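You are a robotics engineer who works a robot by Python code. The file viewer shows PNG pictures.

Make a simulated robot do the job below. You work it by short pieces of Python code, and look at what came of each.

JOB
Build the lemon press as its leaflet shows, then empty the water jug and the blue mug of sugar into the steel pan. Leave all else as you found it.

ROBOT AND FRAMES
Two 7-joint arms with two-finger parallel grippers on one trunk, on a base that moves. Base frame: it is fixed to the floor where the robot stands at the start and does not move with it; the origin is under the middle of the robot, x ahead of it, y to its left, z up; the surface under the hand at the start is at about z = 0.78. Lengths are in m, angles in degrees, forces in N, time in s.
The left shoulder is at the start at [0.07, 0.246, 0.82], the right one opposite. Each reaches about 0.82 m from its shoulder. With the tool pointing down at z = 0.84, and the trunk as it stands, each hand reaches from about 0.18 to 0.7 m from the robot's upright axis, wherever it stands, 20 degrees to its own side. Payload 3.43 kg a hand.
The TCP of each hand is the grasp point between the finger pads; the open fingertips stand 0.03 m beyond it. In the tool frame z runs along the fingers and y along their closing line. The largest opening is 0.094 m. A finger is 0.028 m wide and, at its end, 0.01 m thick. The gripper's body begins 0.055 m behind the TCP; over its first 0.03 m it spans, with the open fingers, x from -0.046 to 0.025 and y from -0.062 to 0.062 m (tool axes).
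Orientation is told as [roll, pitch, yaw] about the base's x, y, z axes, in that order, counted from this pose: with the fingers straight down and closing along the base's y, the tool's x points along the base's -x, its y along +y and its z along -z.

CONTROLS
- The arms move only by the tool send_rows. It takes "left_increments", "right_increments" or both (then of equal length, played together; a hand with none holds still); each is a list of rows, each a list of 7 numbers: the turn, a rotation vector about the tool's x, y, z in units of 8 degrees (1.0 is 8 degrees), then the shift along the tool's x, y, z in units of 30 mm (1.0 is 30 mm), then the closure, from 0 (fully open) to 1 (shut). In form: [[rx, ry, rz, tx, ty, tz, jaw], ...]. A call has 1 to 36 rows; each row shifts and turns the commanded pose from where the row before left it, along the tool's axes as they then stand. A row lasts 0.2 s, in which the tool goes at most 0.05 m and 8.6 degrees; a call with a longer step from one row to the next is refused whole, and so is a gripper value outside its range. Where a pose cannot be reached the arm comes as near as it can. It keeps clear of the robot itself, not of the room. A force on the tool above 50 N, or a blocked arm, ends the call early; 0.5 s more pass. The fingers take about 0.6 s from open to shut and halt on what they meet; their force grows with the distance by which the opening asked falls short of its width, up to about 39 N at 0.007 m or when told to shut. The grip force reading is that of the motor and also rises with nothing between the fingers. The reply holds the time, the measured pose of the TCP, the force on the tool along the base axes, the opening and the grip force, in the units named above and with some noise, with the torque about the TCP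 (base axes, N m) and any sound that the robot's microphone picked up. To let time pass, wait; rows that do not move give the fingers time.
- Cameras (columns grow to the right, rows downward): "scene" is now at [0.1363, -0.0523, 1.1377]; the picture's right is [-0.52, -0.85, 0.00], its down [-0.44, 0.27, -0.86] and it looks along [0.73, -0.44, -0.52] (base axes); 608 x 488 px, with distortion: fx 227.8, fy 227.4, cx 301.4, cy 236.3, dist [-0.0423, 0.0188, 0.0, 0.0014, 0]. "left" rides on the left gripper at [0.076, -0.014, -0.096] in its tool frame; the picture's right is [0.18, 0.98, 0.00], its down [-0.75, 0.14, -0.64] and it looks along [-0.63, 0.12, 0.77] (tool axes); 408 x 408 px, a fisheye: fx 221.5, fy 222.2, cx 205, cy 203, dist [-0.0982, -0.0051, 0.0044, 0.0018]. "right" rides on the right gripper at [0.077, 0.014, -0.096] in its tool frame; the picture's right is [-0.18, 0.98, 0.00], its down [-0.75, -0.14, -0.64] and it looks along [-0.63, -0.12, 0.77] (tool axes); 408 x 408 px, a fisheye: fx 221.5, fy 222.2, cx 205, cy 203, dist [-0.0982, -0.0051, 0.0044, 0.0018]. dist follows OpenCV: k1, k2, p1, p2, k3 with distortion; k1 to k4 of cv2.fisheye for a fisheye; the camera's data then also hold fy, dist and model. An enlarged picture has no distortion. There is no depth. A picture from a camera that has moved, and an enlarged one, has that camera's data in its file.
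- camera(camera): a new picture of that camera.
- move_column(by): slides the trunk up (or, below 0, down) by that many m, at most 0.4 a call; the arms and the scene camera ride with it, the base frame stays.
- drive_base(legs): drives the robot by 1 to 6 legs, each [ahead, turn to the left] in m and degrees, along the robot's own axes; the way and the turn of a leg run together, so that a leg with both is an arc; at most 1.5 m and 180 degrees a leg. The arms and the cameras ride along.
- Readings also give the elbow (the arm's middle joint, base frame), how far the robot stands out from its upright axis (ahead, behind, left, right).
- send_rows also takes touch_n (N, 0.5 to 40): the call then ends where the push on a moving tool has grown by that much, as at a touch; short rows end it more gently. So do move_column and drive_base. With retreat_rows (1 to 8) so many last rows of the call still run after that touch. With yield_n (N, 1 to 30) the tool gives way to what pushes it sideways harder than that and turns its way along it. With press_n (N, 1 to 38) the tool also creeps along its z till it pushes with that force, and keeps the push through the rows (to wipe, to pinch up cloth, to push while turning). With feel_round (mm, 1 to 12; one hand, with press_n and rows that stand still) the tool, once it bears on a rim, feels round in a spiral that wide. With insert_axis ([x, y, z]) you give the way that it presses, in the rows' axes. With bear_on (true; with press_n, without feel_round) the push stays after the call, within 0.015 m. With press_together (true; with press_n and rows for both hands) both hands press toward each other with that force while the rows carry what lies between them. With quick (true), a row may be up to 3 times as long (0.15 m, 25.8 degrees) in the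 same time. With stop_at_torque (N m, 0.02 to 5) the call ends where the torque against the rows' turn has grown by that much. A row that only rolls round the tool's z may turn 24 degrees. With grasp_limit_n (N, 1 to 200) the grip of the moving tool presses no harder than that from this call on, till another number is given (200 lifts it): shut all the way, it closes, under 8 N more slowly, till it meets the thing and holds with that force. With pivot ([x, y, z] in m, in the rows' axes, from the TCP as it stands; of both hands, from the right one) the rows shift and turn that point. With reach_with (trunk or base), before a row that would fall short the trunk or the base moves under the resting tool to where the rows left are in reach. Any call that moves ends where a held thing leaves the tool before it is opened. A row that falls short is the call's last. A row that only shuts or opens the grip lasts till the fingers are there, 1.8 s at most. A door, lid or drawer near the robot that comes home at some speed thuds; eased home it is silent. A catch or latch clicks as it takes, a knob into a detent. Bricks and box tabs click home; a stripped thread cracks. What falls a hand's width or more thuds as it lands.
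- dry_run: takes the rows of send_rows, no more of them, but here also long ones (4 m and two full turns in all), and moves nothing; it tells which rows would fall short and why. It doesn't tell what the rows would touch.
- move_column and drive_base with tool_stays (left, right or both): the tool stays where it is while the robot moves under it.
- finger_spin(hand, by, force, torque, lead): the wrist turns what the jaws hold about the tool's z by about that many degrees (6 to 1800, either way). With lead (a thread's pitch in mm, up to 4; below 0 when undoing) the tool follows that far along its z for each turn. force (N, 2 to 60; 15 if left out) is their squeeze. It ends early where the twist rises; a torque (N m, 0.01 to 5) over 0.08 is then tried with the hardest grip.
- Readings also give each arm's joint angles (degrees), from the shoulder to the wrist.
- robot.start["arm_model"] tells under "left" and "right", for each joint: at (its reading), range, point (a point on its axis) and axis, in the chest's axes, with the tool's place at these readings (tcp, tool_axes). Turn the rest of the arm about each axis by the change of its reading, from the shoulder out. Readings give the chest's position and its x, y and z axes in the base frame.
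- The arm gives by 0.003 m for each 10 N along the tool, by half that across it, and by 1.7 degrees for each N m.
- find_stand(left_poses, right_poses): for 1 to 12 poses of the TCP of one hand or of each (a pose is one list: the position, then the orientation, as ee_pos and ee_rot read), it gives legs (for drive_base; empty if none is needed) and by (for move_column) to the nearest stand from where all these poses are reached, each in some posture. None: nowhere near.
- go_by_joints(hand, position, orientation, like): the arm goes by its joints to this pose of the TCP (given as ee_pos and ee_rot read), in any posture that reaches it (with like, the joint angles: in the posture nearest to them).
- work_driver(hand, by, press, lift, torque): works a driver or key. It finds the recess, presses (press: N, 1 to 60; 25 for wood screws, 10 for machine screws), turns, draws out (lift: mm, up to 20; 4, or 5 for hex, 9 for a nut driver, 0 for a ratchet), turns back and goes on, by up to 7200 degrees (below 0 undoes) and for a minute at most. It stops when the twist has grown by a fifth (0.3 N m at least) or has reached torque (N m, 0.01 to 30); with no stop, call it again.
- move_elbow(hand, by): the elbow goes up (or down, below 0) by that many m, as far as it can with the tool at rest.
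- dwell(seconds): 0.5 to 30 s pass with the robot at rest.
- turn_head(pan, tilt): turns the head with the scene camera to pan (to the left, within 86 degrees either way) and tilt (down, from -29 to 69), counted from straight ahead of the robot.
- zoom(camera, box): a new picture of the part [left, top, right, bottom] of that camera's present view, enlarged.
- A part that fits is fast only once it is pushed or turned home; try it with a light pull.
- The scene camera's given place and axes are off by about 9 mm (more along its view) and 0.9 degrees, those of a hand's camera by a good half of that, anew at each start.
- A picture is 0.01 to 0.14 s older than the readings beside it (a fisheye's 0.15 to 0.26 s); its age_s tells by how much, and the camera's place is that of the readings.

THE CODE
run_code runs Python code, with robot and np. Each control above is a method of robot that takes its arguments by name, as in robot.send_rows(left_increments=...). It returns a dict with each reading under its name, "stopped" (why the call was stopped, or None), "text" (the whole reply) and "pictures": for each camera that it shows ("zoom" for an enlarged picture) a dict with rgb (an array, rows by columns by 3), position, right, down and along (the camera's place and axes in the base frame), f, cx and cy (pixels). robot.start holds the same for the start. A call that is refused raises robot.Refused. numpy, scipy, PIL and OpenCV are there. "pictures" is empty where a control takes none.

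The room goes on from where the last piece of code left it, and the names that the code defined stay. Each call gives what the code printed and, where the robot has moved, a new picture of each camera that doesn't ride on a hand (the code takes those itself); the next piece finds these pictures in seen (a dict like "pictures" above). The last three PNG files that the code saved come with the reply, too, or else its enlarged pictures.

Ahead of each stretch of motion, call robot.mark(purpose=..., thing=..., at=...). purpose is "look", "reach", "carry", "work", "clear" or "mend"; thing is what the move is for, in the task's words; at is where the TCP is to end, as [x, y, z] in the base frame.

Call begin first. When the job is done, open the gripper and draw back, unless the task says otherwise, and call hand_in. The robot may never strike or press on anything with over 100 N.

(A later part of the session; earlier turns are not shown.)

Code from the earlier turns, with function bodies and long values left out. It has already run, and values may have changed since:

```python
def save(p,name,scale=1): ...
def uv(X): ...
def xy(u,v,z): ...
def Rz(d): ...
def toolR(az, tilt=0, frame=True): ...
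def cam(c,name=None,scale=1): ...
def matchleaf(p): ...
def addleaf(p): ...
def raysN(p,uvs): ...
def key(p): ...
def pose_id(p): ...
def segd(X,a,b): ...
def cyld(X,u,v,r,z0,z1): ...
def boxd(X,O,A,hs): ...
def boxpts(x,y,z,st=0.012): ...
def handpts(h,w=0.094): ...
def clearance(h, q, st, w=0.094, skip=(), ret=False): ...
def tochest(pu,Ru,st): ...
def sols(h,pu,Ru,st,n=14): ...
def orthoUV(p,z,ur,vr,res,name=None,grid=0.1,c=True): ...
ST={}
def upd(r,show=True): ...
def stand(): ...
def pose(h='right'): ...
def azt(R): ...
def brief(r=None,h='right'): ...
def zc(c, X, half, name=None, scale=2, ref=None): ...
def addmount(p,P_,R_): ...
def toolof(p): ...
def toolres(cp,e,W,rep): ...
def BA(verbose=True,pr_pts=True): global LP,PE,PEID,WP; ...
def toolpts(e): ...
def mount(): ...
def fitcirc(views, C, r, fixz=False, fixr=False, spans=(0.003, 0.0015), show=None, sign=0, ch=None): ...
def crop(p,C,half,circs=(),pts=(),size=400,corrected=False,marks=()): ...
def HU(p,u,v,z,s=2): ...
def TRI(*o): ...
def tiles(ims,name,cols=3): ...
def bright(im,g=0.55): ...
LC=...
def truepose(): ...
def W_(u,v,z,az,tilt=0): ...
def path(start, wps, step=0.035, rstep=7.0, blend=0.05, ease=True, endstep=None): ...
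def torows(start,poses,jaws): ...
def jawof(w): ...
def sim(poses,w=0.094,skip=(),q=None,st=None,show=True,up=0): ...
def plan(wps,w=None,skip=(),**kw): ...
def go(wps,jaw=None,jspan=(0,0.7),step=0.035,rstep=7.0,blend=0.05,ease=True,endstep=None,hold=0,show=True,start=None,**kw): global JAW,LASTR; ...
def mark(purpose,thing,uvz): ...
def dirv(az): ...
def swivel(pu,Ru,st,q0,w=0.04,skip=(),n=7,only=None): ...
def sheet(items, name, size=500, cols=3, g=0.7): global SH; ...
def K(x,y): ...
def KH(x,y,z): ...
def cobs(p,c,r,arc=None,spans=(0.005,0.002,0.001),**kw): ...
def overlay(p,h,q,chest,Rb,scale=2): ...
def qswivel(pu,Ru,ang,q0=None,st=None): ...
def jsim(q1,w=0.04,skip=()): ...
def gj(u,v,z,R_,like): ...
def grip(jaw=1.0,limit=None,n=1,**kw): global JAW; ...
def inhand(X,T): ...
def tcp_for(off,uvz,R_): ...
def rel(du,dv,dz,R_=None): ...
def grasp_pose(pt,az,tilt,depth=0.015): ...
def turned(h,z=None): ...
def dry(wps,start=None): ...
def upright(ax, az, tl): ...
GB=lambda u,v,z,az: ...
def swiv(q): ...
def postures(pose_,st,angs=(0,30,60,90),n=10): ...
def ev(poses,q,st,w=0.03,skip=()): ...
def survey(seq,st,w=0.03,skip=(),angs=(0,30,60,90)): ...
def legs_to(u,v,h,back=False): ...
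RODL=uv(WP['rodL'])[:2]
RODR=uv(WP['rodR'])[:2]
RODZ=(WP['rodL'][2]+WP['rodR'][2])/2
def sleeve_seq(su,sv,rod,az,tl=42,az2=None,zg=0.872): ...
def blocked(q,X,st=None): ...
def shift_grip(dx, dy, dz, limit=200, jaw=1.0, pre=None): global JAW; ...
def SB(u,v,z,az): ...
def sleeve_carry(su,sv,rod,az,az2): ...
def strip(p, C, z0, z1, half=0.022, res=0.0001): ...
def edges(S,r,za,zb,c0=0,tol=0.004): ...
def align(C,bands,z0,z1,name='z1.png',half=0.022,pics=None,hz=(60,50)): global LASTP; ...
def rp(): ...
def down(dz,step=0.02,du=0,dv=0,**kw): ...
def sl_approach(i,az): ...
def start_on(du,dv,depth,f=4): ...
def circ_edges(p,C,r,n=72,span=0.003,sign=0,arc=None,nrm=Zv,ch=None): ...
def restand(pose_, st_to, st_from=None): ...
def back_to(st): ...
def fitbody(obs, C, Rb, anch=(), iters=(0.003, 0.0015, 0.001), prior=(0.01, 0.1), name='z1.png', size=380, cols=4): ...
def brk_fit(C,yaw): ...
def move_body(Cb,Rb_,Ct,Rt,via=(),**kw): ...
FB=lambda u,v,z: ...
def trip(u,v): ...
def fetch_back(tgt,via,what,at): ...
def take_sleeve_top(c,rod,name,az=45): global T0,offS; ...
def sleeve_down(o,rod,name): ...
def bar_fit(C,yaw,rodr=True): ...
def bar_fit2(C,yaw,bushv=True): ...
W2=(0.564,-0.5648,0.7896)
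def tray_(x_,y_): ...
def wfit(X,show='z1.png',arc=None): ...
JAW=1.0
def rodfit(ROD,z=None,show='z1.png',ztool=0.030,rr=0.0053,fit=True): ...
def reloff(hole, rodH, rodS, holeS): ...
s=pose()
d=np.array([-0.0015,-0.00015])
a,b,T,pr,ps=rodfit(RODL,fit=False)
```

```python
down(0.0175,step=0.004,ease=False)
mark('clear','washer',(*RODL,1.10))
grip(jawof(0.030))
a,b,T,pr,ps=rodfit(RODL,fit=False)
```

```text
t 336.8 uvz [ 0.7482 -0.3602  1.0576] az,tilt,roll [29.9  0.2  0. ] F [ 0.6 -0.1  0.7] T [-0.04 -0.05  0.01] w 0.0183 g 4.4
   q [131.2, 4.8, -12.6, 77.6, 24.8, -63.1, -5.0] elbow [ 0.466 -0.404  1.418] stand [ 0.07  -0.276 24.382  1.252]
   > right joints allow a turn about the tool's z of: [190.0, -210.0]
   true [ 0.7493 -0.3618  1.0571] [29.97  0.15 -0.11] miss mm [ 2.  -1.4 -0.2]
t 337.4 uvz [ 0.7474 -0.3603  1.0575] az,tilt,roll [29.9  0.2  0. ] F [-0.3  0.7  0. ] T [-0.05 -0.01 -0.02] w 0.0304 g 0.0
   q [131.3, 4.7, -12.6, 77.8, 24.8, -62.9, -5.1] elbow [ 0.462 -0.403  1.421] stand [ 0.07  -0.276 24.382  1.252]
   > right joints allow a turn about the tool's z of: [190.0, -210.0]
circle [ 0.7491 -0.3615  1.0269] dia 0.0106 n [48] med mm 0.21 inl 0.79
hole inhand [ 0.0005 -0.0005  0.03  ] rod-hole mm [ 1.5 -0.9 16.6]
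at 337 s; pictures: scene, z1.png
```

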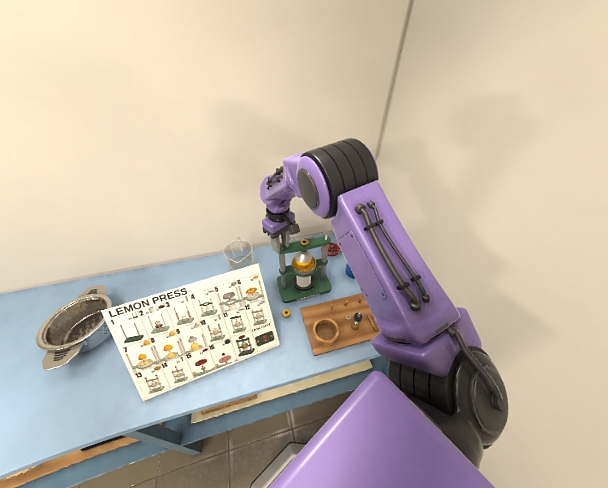

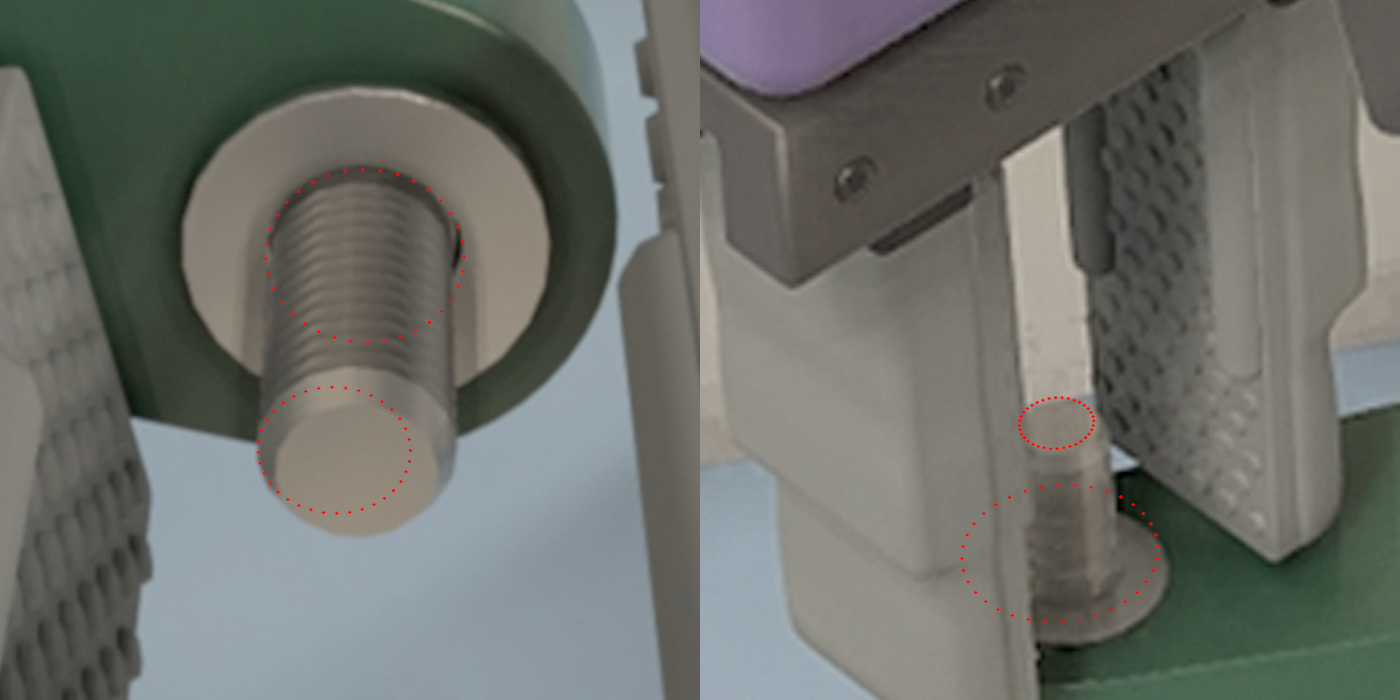

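```python
s=pose()
w=[(s[0]+[0,0,0.045],s[1]),W_(0.66,-0.45,1.08,12),W_(0.572,-0.5648,0.97,-8),W_(0.566,-0.5648,0.90,-8)]
plan(w,w=0.03,skip=('rodL',),blend=0.035)
mark('reach','washer',(W2[0],W2[1],0.82))
go(w,blend=0.035,step=0.04,endstep=0.006)
SPr=zc('right',xy(0.54,-0.568,0.84),80,'z2.png',2); SPs=zc('scene',xy(0.535,-0.568,0.84),38,'z3.png',2)
a,b,T,pr,ps=wfit(W2)
```

```text
sim n 14 err 0.000 q [135.  27. -29. 117.  20. -15. -18.] elbow [ 0.474 -0.521  1.41 ] [('fing-spindle', 0.013, 13), ('fing-bar', 0.014, 0), ('fing-slL', 0.036, 0), ('fing-stack', 0.065, 0)]
dry: every row is in reach
t 340.8 uvz [ 0.5649 -0.5645  0.9021] az,tilt,roll [-8.2  0.   0. ] F [ 0.  -0.9  0.3] T [-0.    0.03  0.  ] w 0.0304 g 0.0
   q [134.8, 26.9, -28.5, 117.1, 19.4, -14.3, -17.6] elbow [ 0.474 -0.522  1.412] stand [ 0.07  -0.276 24.382  1.253]
   > right joints allow a turn about the tool's z of: [230.0, -240.0]
   true [ 0.5668 -0.5662  0.9021] [-8.26  0.    0.01] miss mm [ 0.8 -1.4  2.1]
circle [ 0.566  -0.5649  0.7896] dia 0.0106 n [72] med mm 0.11 inl 1.00
circle [ 0.5664 -0.5651  0.7882] dia 0.0199 n [72] med mm 0.04 inl 1.00
circle [ 0.5647 -0.5644  0.7935] dia 0.0106 n [72] med mm 0.03 inl 1.00
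inhand [0.0006 0.001  0.1139] [0.0024 0.0015 0.1086]
at 341 s; pictures: scene, z2.png, z3.png, z1.png
```

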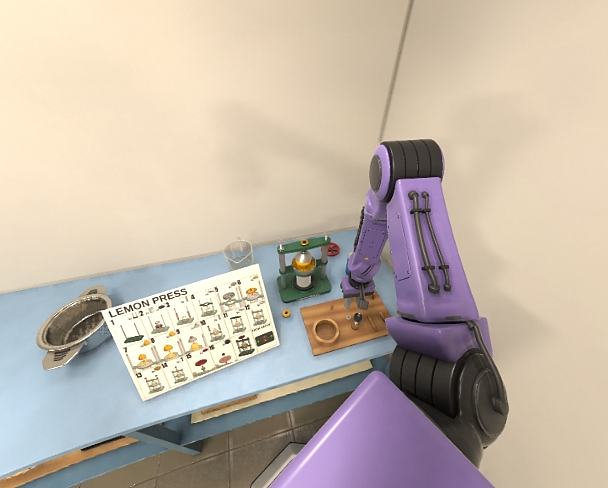

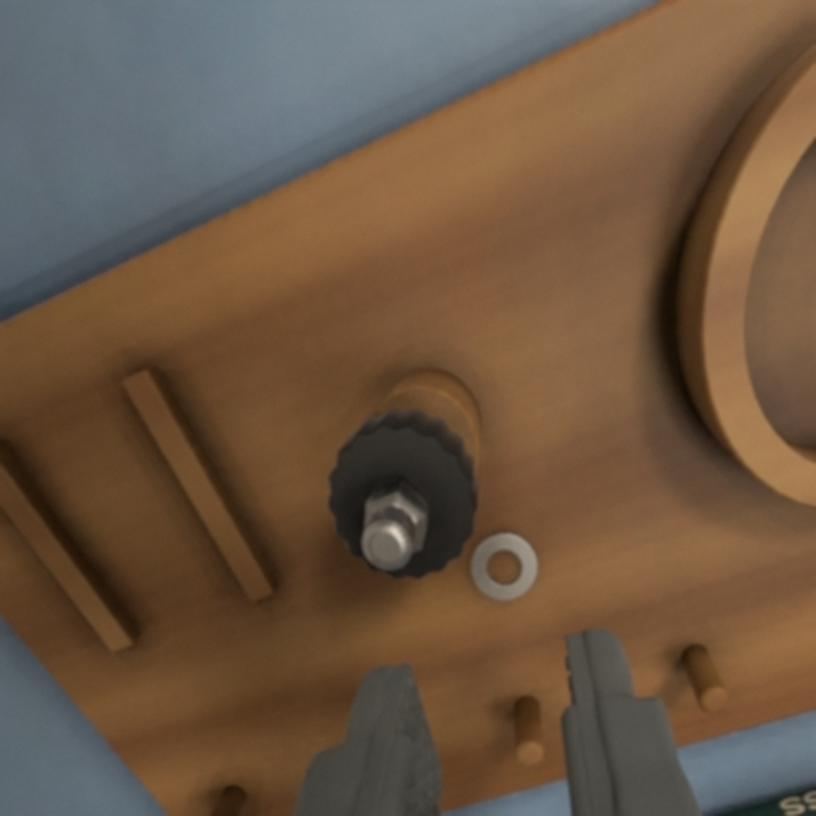

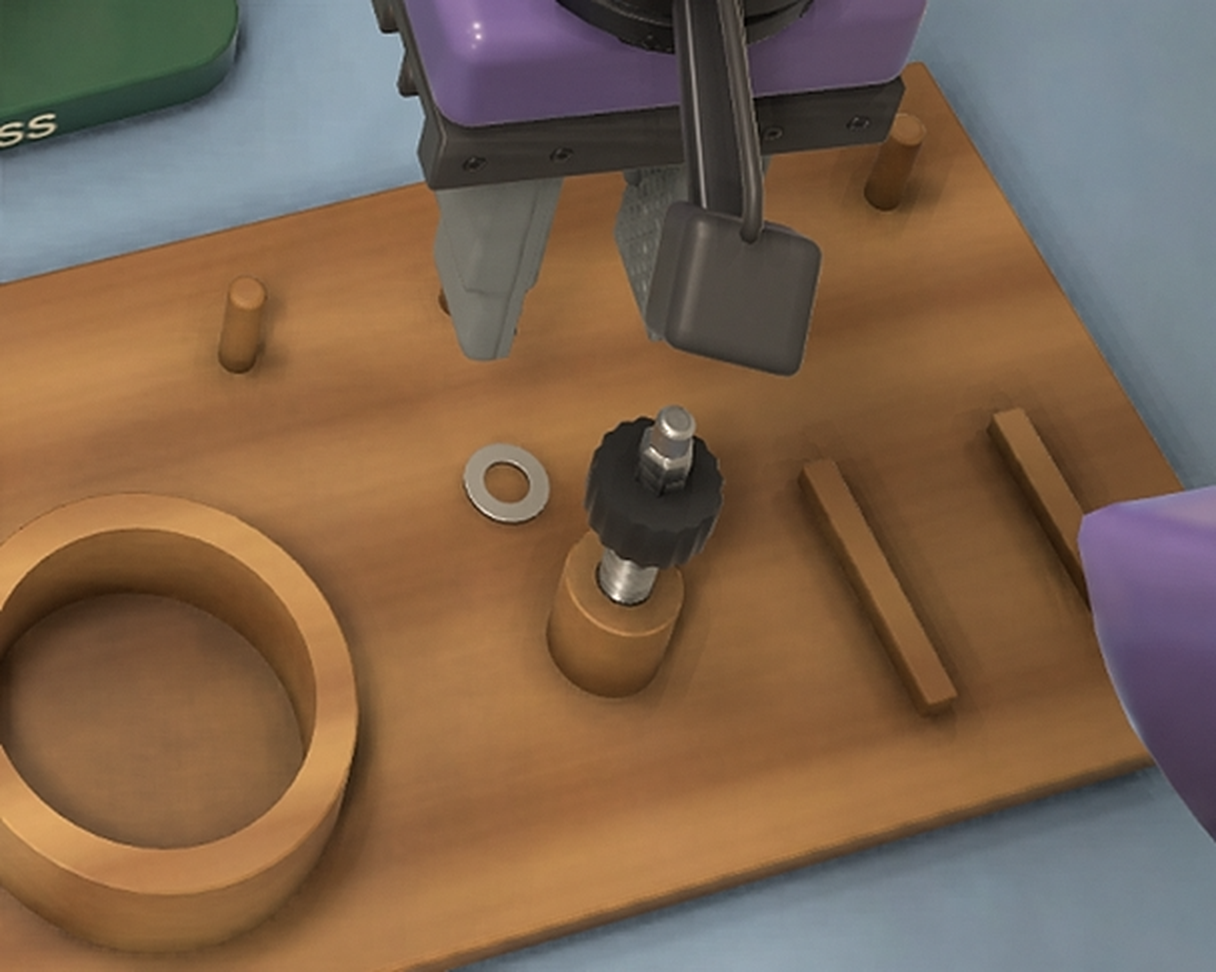

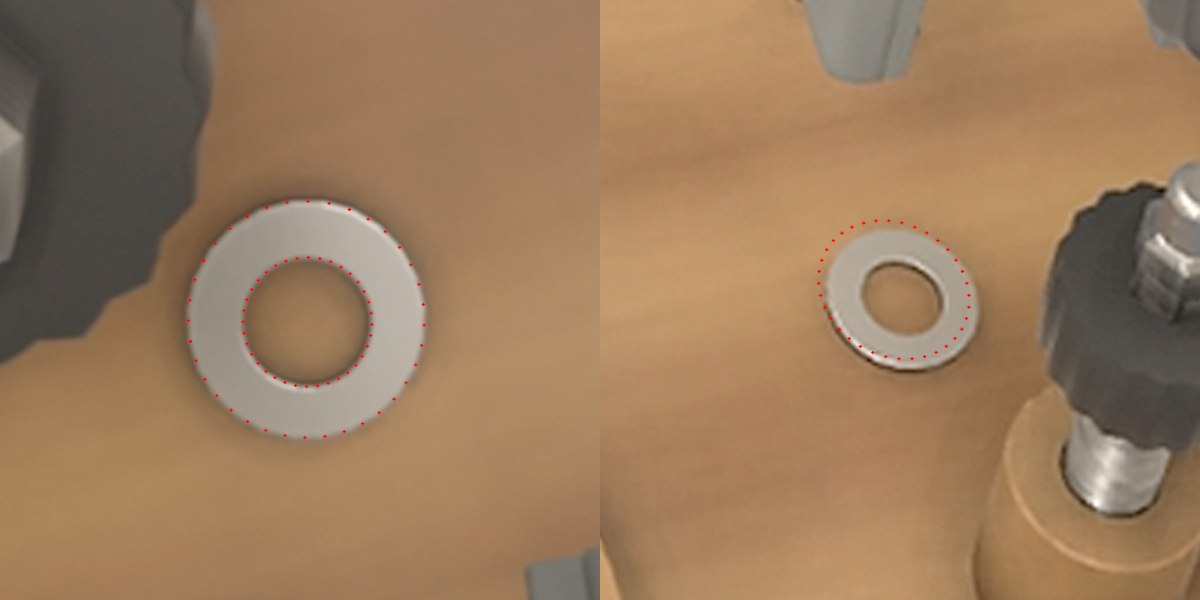

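```python
SPT,res=TRI((SPr,386/2-.25,544/2-.25),(SPs,675/2-.25,420/2-.25)); print(SPT,res,inhand(xy(*SPT),T))
assert inhand(xy(*SPT),T)[0]>0.037
s=pose()
d=uv(T[1]@np.array([0.0005,0.0011,0]))
go([(s[0]+xy(d[0],d[1],-0.0795),s[1])],step=0.02,endstep=0.003,start=s,jaw=JAW)
r=robot.send_rows(right_increments=[[0,0,0,0,0,0,JAW]]*4,press_n=2.5); upd(r)
T=truepose()
a,b,T,pr,ps=wfit(uv(T[0]+T[1]@np.array([0,0,0.030])))
```

```text
[ 0.5242 -0.5713  0.8832] [0.0004 0.0004] [ 0.0415 -0.0112  0.0189]
t 342.6 uvz [ 0.5649 -0.5642  0.8219] az,tilt,roll [-8.2 -0.1 -0. ] F [-0.3  0.2 -0.2] T [0.03 0.   0.02] w 0.0304 g 0.0
   q [118.9, 34.4, -19.1, 107.6, 17.3, -7.1, -19.9] elbow [ 0.504 -0.542  1.339] stand [ 0.07  -0.276 24.382  1.253]
   > right joints allow a turn about the tool's z of: [240.0, -240.0]
   true [ 0.5663 -0.5655  0.822 ] [-8.18 -0.05  0.01] miss mm [ 1.7 -2.1 -0.6]
t 343.6 uvz [ 0.5647 -0.5639  0.8201] az,tilt,roll [-8.2  0.   0. ] F [ 0.4 -0.3  1.6] T [ 0.   -0.01 -0.02] w 0.0304 g 0.1
   q [118.4, 34.6, -18.8, 107.2, 17.3, -7.0, -19.9] elbow [ 0.506 -0.539  1.335] stand [ 0.069 -0.276 24.382  1.253]
   > right joints allow a turn about the tool's z of: [240.0, -240.0]
circle [ 0.565  -0.5633  0.7913] dia 0.0106 n [72] med mm 0.01 inl 1.00
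circle [ 0.5648 -0.5633  0.7916] dia 0.0199 n [68] med mm 0.03 inl 1.00
circle [ 0.5649 -0.5633  0.7914] dia 0.0106 n [72] med mm 0.01 inl 1.00
inhand [0.001  0.0014 0.0297] [0.0009 0.0013 0.03  ]
at 344 s; pictures: scene, z1.png
```

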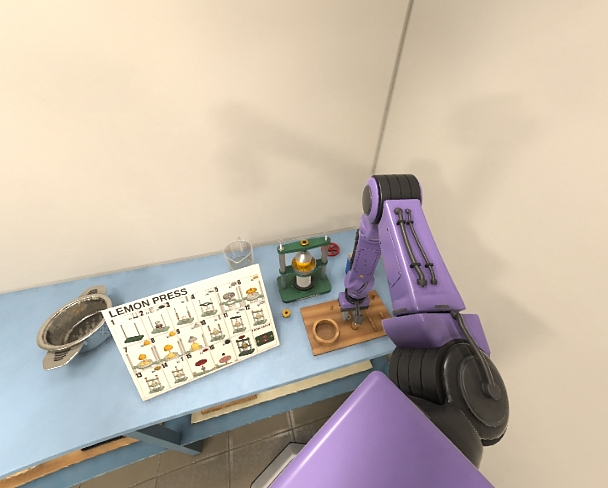

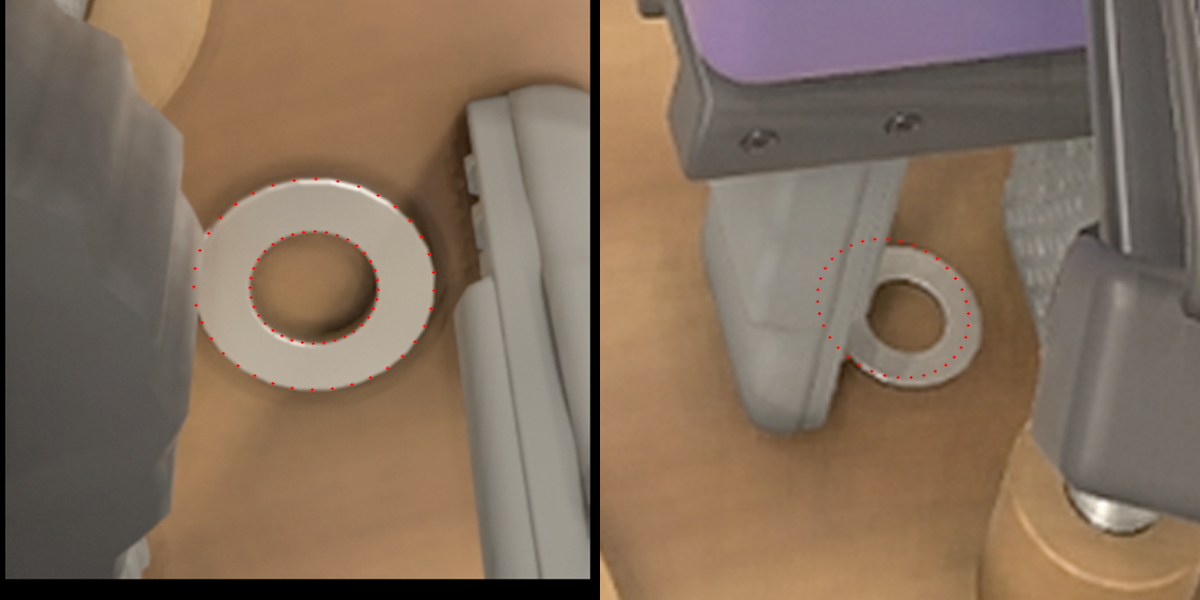

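```python
r=robot.send_rows(right_increments=[[0,0,0,0.0005/0.03,0.001/0.03,0,JAW],[0,0,0,0,0,0,1.0]],press_n=1,grasp_limit_n=3); JAW=1.0; upd(r)
T=truepose()
a,b,T,pr,ps=wfit(uv(T[0]+T[1]@np.array([0,0,0.030])))
```

```text
t 344.9 uvz [ 0.565  -0.5645  0.8209] az,tilt,roll [-8.2  0.   0. ] F [-0.3  0.3  0. ] T [ 0.03 -0.01  0.  ] w 0.0181 g 4.4
   q [118.4, 34.4, -18.7, 107.5, 17.3, -6.8, -19.8] elbow [ 0.504 -0.539  1.341] stand [ 0.07  -0.276 24.382  1.253]
   > right joints allow a turn about the tool's z of: [240.0, -240.0]
circle [ 0.5662 -0.5647  0.7907] dia 0.0106 n [72] med mm 0.04 inl 1.00
circle [ 0.5657 -0.5645  0.7915] dia 0.0199 n [60] med mm 0.05 inl 0.90
circle [ 0.5657 -0.5645  0.7915] dia 0.0106 n [72] med mm 0.02 inl 1.00
inhand [-0.0002  0.0001  0.0292] [-0.0002  0.0001  0.0293]
at 345 s; pictures: scene, z1.png
```

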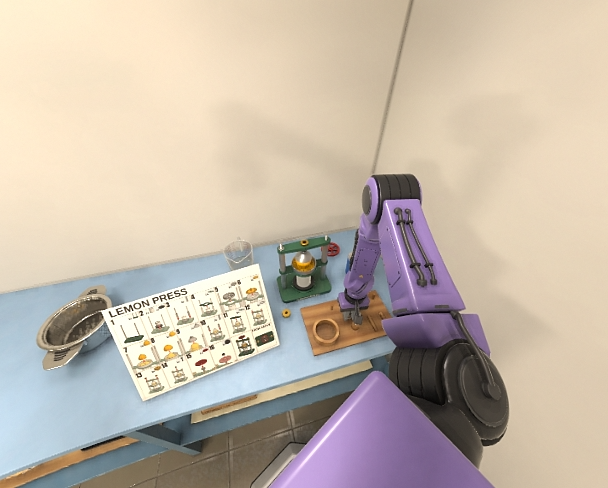

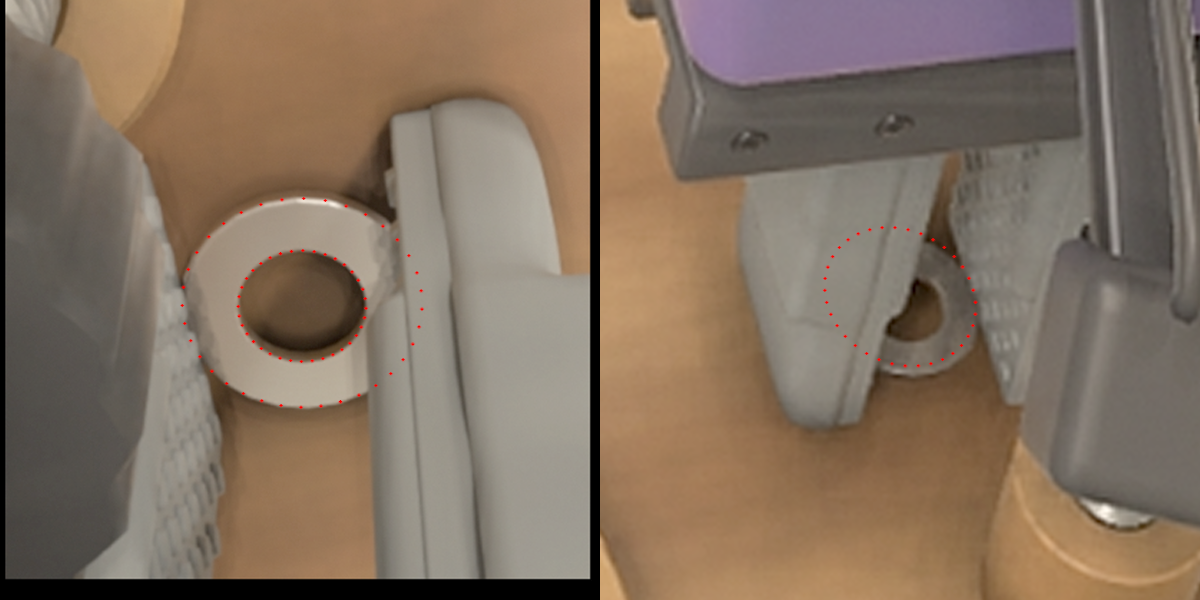

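```python
mark('carry','washer',(*RODR,1.055))
s=pose()
w=[(s[0]+xy(0.004,0,0.10),s[1]),W_(0.60,-0.555,1.03,0),W_(0.67,-0.535,1.105,10),W_(RODR[0]-0.0005,RODR[1],1.103,12)]
go(w,step=0.035,blend=0.04,endstep=0.005,hold=1,start=s)
a,b,T,pr,ps=rodfit(RODR,fit=False,ztool=0.0295)
```

```text
t 348.4 uvz [ 0.7501 -0.5235  1.1033] az,tilt,roll [11.8  0.  -0.3] F [-1.1  0.1 -1.2] T [0.02 0.04 0.04] w 0.0181 g 4.5
   q [140.1, 17.0, -25.8, 79.5, 23.5, -67.8, -1.8] elbow [ 0.458 -0.481  1.445] stand [ 0.07  -0.276 24.382  1.253]
   > right joints allow a turn about the tool's z of: [190.0, -210.0]
   true [ 0.7517 -0.5242  1.1022] [11.94  0.01 -0.24] miss mm [-2.   2.  -0.8]
circle [ 0.7519 -0.5241  1.0727] dia 0.0106 n [72] med mm 0.21 inl 0.85
hole inhand [-0.0002  0.0002  0.0295] rod-hole mm [  2.3  -2.1 -29.1]
at 348 s; pictures: scene, z1.png
```

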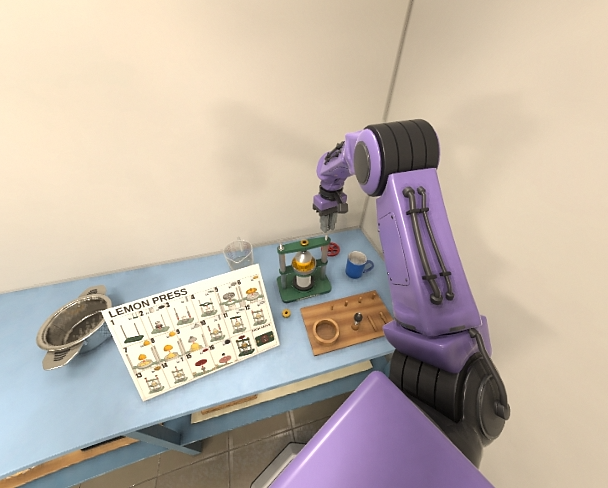

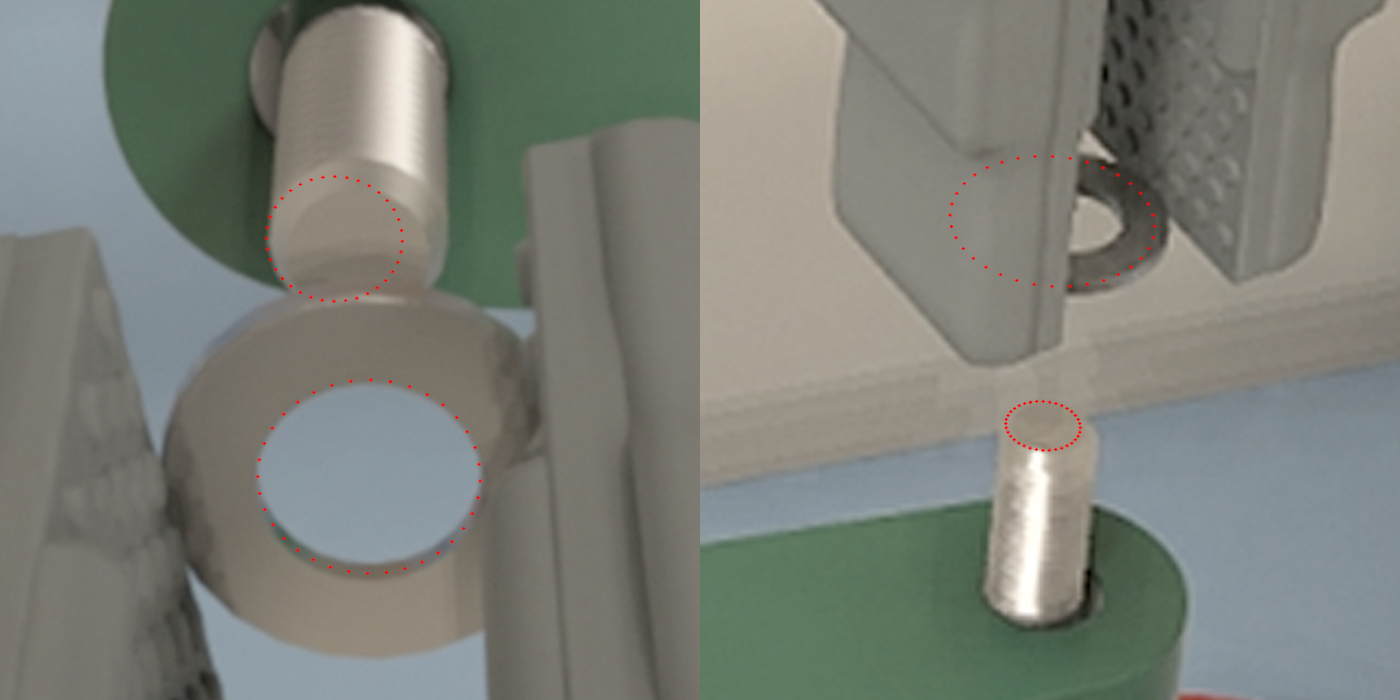

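```python
print(KH(357,259,RODZ)-b)
d=reloff(b,K(357,259),K(1049,426),K(1064.5,222))
assert np.linalg.norm(d[:2])<0.004
down(-d[2]-0.003,step=0.012,du=d[0],dv=d[1],endstep=0.003,hold=1)
a,b,T,pr,ps=rodfit(RODR,fit=False,ztool=0.0295)
```

```text
[ 0.0035 -0.0008 -0.0292]
rel mm [  3.3  -0.9 -28.9] resid px [-2.1 -1.2]
t 349.9 uvz [ 0.7557 -0.5245  1.0761] az,tilt,roll [11.8  0.1 -0.3] F [ 0.   0.5 -0.2] T [-0.02  0.02  0.  ] w 0.0181 g 4.1
   q [136.6, 18.3, -24.8, 78.4, 23.0, -64.8, -3.1] elbow [ 0.464 -0.483  1.431] stand [ 0.07  -0.276 24.382  1.253]
   > right joints allow a turn about the tool's z of: [190.0, -210.0]
   true [ 0.7578 -0.527   1.0763] [11.91  0.07 -0.33] miss mm [ 4.4 -2.6 -1.1]
circle [ 0.7576 -0.5269  1.0468] dia 0.0106 n [57] med mm 0.07 inl 0.91
hole inhand [0.0002 0.0003 0.0295] rod-hole mm [-3.4  0.7 -3.2]
at 350 s; pictures: scene, z1.png
```

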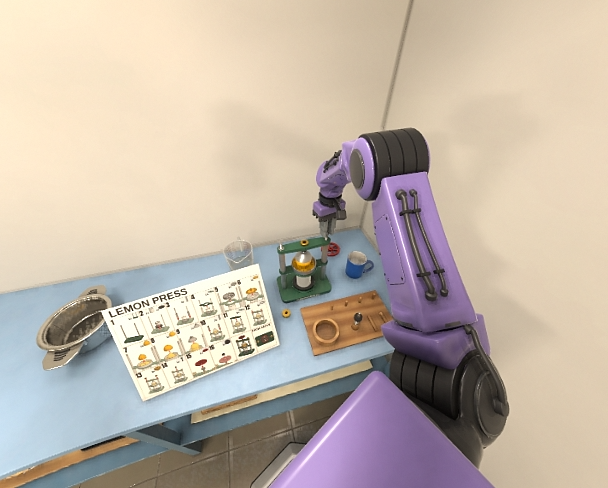

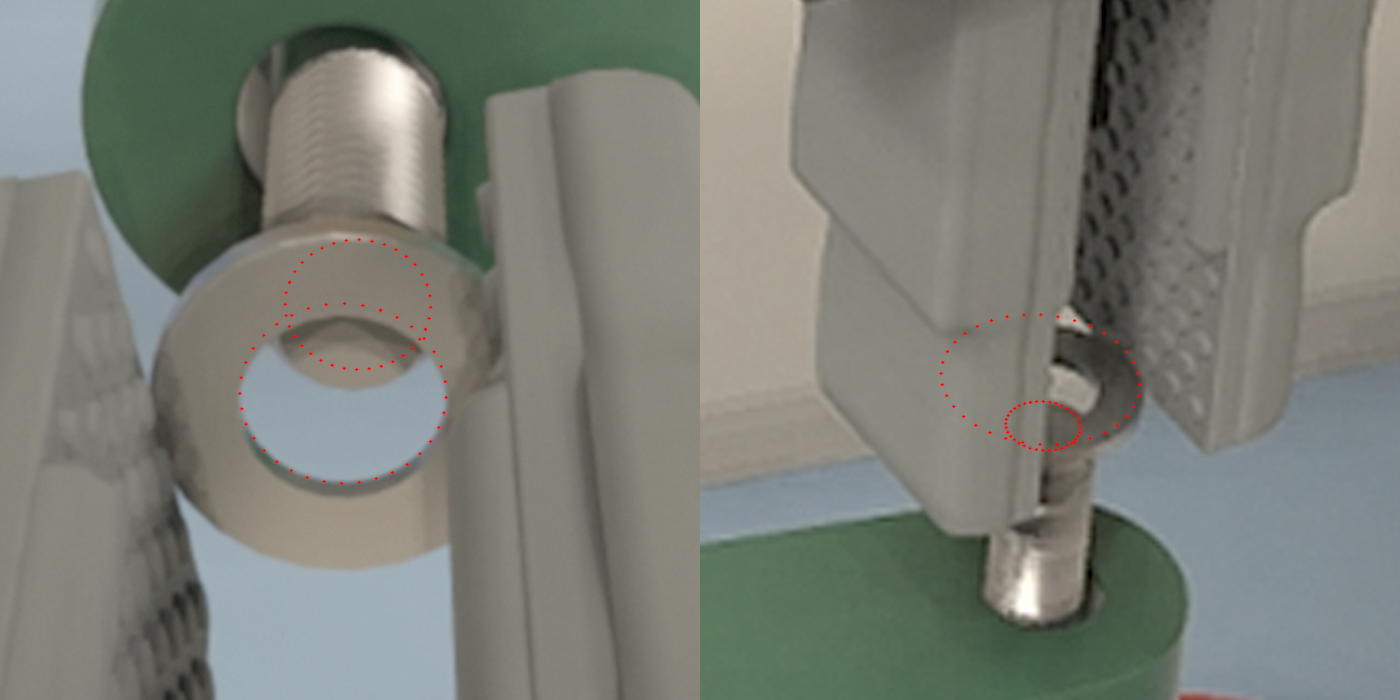

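```python
b2=KH(344,406,b[2]); print(KH(354,325,RODZ)-b2)
d=reloff(b2,K(354,325),K(1049,426),K(1045,386))
assert np.linalg.norm(d[:2])<0.004
s=pose()
go([(s[0]+xy(d[0]*0.9,d[1]*0.9,-0.0002),s[1]),(s[0]+xy(d[0]*0.9,d[1]*0.9,-0.0008),s[1])],step=0.0015,ease=False,blend=0,start=s,hold=1)
a,b,T,pr,ps=rodfit(RODR,fit=False,ztool=0.0295)
```

```text
[-0.0028  0.0004 -0.0033]
rel mm [-3.2  0.4 -2.6] resid px [0.2 0.1]
t 350.7 uvz [ 0.7531 -0.5245  1.0759] az,tilt,roll [11.9  0.2 -0.3] F [ 0.4 -0.   0.2] T [-0.02 -0.01  0.01] w 0.0181 g 4.5
   q [137.0, 18.1, -24.9, 79.2, 22.8, -64.2, -3.3] elbow [ 0.465 -0.484  1.433] stand [ 0.07  -0.276 24.382  1.253]
   > right joints allow a turn about the tool's z of: [190.0, -210.0]
   true [ 0.7537 -0.5261  1.0763] [11.83  0.15 -0.37] miss mm [ 0.9 -2.   1. ]
circle [ 0.7536 -0.526   1.0468] dia 0.0106 n [62] med mm 0.11 inl 0.89
hole inhand [0.0002 0.0003 0.0295] rod-hole mm [ 0.6 -0.2 -3.3]
at 351 s; pictures: scene, z1.png
```

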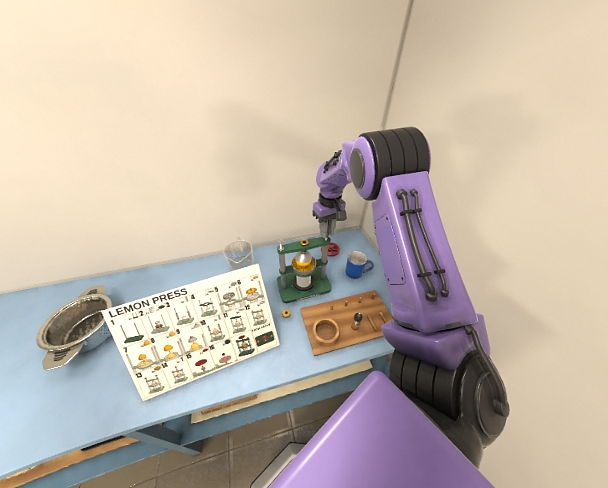

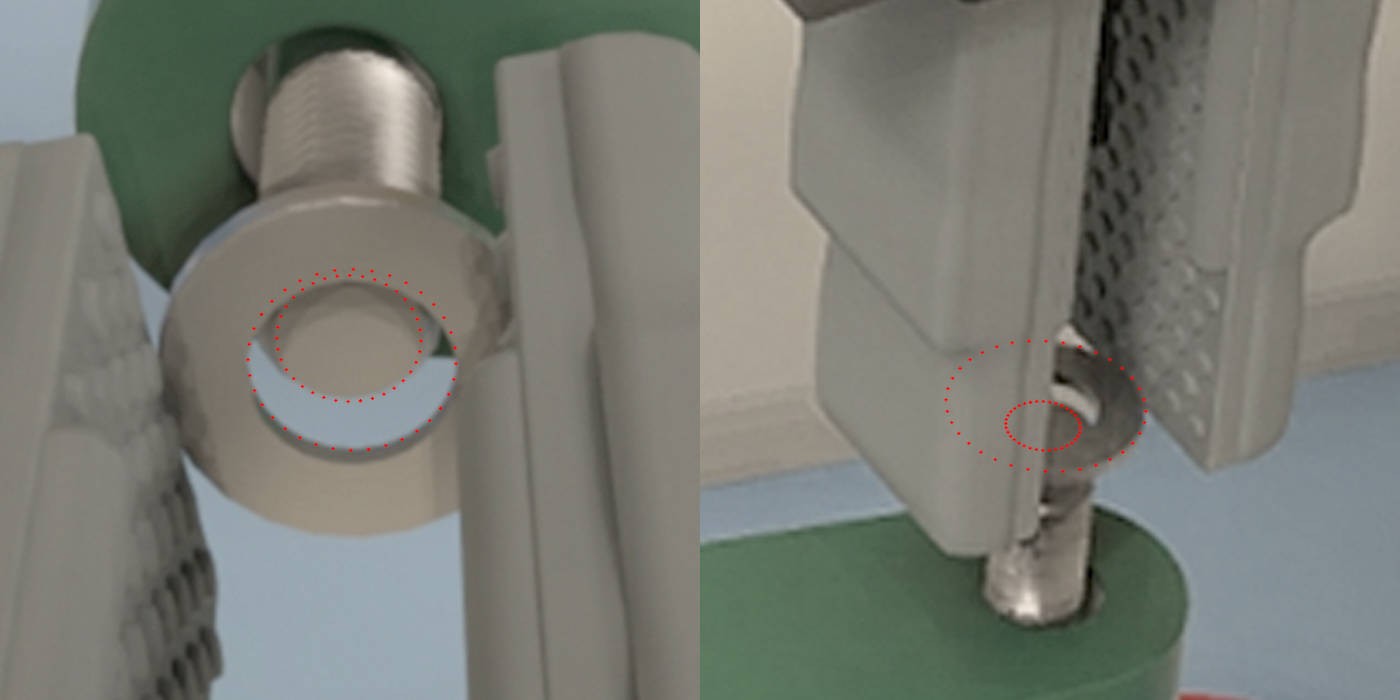

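```python
b2=KH(353,372,b[2])
d=reloff(b2,K(348,337),K(1049,426),K(1048,406))
assert np.linalg.norm(d[:2])<0.0015
s=pose()
go([(s[0]+xy(d[0]*0.7,d[1]*0.7,-0.0006),s[1]),(s[0]+xy(d[0]*0.7,d[1]*0.7,-0.0040),s[1])],step=0.0012,ease=False,blend=0,start=s,hold=1)
a,b,T,pr,ps=rodfit(RODR,fit=False,ztool=0.0295)
```

```text
rel mm [-0.6 -0.3 -2.4] resid px [0.5 0.4]
t 352.2 uvz [ 0.7523 -0.526   1.0714] az,tilt,roll [11.9  0.1 -0.3] F [ 0.6  0.1 -0.2] T [ 0.01 -0.01  0.  ] w 0.0181 g 4.4
   q [136.7, 18.2, -24.8, 79.5, 22.7, -63.6, -3.5] elbow [ 0.468 -0.481  1.429] stand [ 0.07  -0.276 24.382  1.253]
   > right joints allow a turn about the tool's z of: [190.0, -210.0]
   true [ 0.7527 -0.5262  1.072 ] [11.92  0.2  -0.3 ] miss mm [ 0.1 -1.6  0.1]
circle [ 0.7533 -0.5261  1.0425] dia 0.0106 n [52] med mm 0.12 inl 0.94
hole inhand [-0.0005  0.0001  0.0295] rod-hole mm [ 0.9 -0.   1. ]
at 352 s; pictures: scene, z1.png
```

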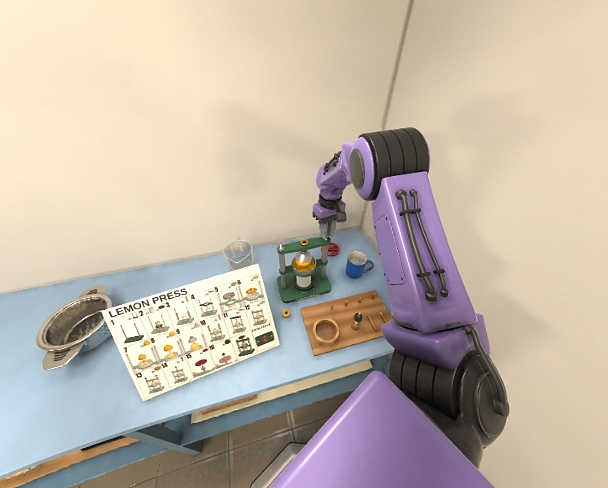

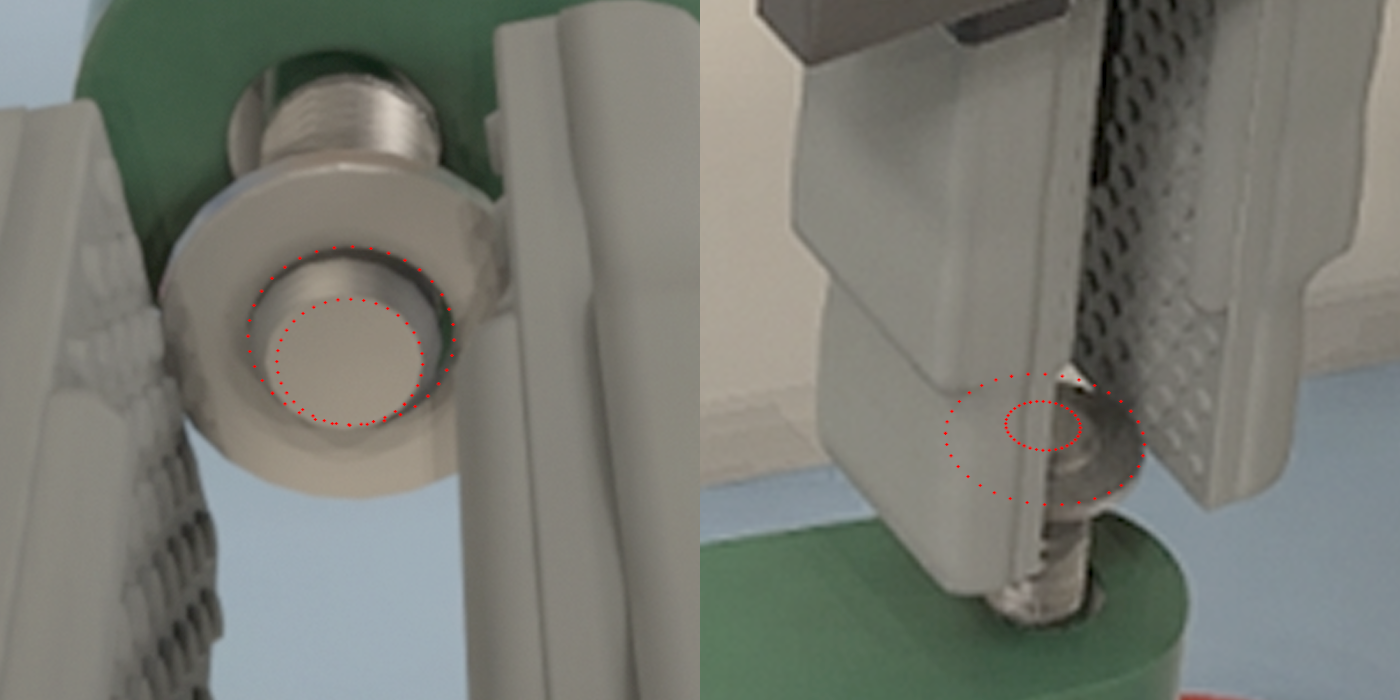

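```python
down(0.0165,step=0.004,ease=False)
mark('clear','washer',(*RODR,1.10))
grip(jawof(0.030))
a,b,T,pr,ps=rodfit(RODR,fit=False)
print(np.array(LC).round(4))
NB=(0.6386,-0.3458,0.794)
for az in (60,75,90,100,110):
    q,e=qswivel(np.array([NB[0],NB[1],0.812]),toolR(az,0,False),0,q0=np.array(ST['right_joint angles']))
    print(az,q.round(),[(round(c[0],3),c[1],c[2]) for c in clearance('right',q,stand(),0.046)[:5]])
Lr=cam('right'); Ls=zc('scene',xy(0.63,-0.31,0.90),60,'z2.png',2); save(Lr,'z3.png',2)
```

```text
t 353.6 uvz [ 0.7528 -0.5253  1.0559] az,tilt,roll [11.9  0.1 -0.3] F [ 0.6  0.  -0.5] T [ 0.   -0.04  0.01] w 0.0181 g 4.3
   q [134.6, 18.1, -24.8, 79.7, 23.5, -61.4, -5.1] elbow [ 0.474 -0.477  1.422] stand [ 0.07  -0.276 24.382  1.253]
   > right joints allow a turn about the tool's z of: [190.0, -210.0]
   true [ 0.7516 -0.5253  1.0546] [11.89  0.07 -0.27] miss mm [-0.7  0.7 -0.3]
t 355.0 uvz [ 0.752  -0.5249  1.0554] az,tilt,roll [12.4  0.2  0.1] F [-0.1 -0.1 -0.5] T [-0.01  0.02  0.01] w 0.0303 g 0.1
   q [134.7, 18.4, -24.7, 79.6, 23.4, -61.4, -5.6] elbow [ 0.47  -0.48   1.427] stand [ 0.07  -0.276 24.382  1.253]
   > right joints allow a turn about the tool's z of: [190.0, -210.0]
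circle [ 0.7537 -0.5259  1.0253] dia 0.0106 n [55] med mm 0.20 inl 0.89
hole inhand [-0.      0.0005  0.03  ] rod-hole mm [ 0.4 -0.3 18.2]
[[ 0.6296  0.1378  1.0368]
 [ 0.6831 -0.2785  1.0408]
 [ 0.5376 -0.3026  0.7782]
 [ 0.4713  0.1148  0.7886]]
60 [107.   7.  -2.  88.   6. -22. -37.] [(np.float64(-0.002), 'body', 'leaflet'), (np.float64(0.009), 'cam', 'leaflet'), (np.float64(0.011), 'arm', 'leaflet'), (np.float64(0.019), 'fing', 'leafstand'), (np.float64(0.027), 'body', 'leafstand')]
75 [107.   7.  -2.  88.   5. -22. -52.] [(np.float64(0.004), 'body', 'leaflet'), (np.float64(0.009), 'cam', 'leaflet'), (np.float64(0.011), 'arm', 'leaflet'), (np.float64(0.026), 'fing', 'leafstand'), (np.float64(0.028), 'body', 'leafstand')]
90 [107.   7.  -2.  88.   5. -22. -66.] [(np.float64(0.006), 'body', 'leaflet'), (np.float64(0.009), 'cam', 'leaflet'), (np.float64(0.011), 'arm', 'leaflet'), (np.float64(0.032), 'body', 'leafstand'), (np.float64(0.034), 'fing', 'leafstand')]
100 [107.   7.  -2.  88.   4. -22. -76.] [(np.float64(0.009), 'cam', 'leaflet'), (np.float64(0.011), 'body', 'leaflet'), (np.float64(0.011), 'arm', 'leaflet'), (np.float64(0.033), 'body', 'leafstand'), (np.float64(0.033), 'body', 'bracket')]
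110 [107.   7.  -2.  88.   4. -22. -86.] [(np.float64(0.009), 'cam', 'leaflet'), (np.float64(0.011), 'arm', 'leaflet'), (np.float64(0.012), 'body', 'leaflet'), (np.float64(0.02), 'cam', 'stack'), (np.float64(0.022), 'cam', 'bracket')]
at 355 s; pictures: scene, z1.png, z2.png, z3.png
```

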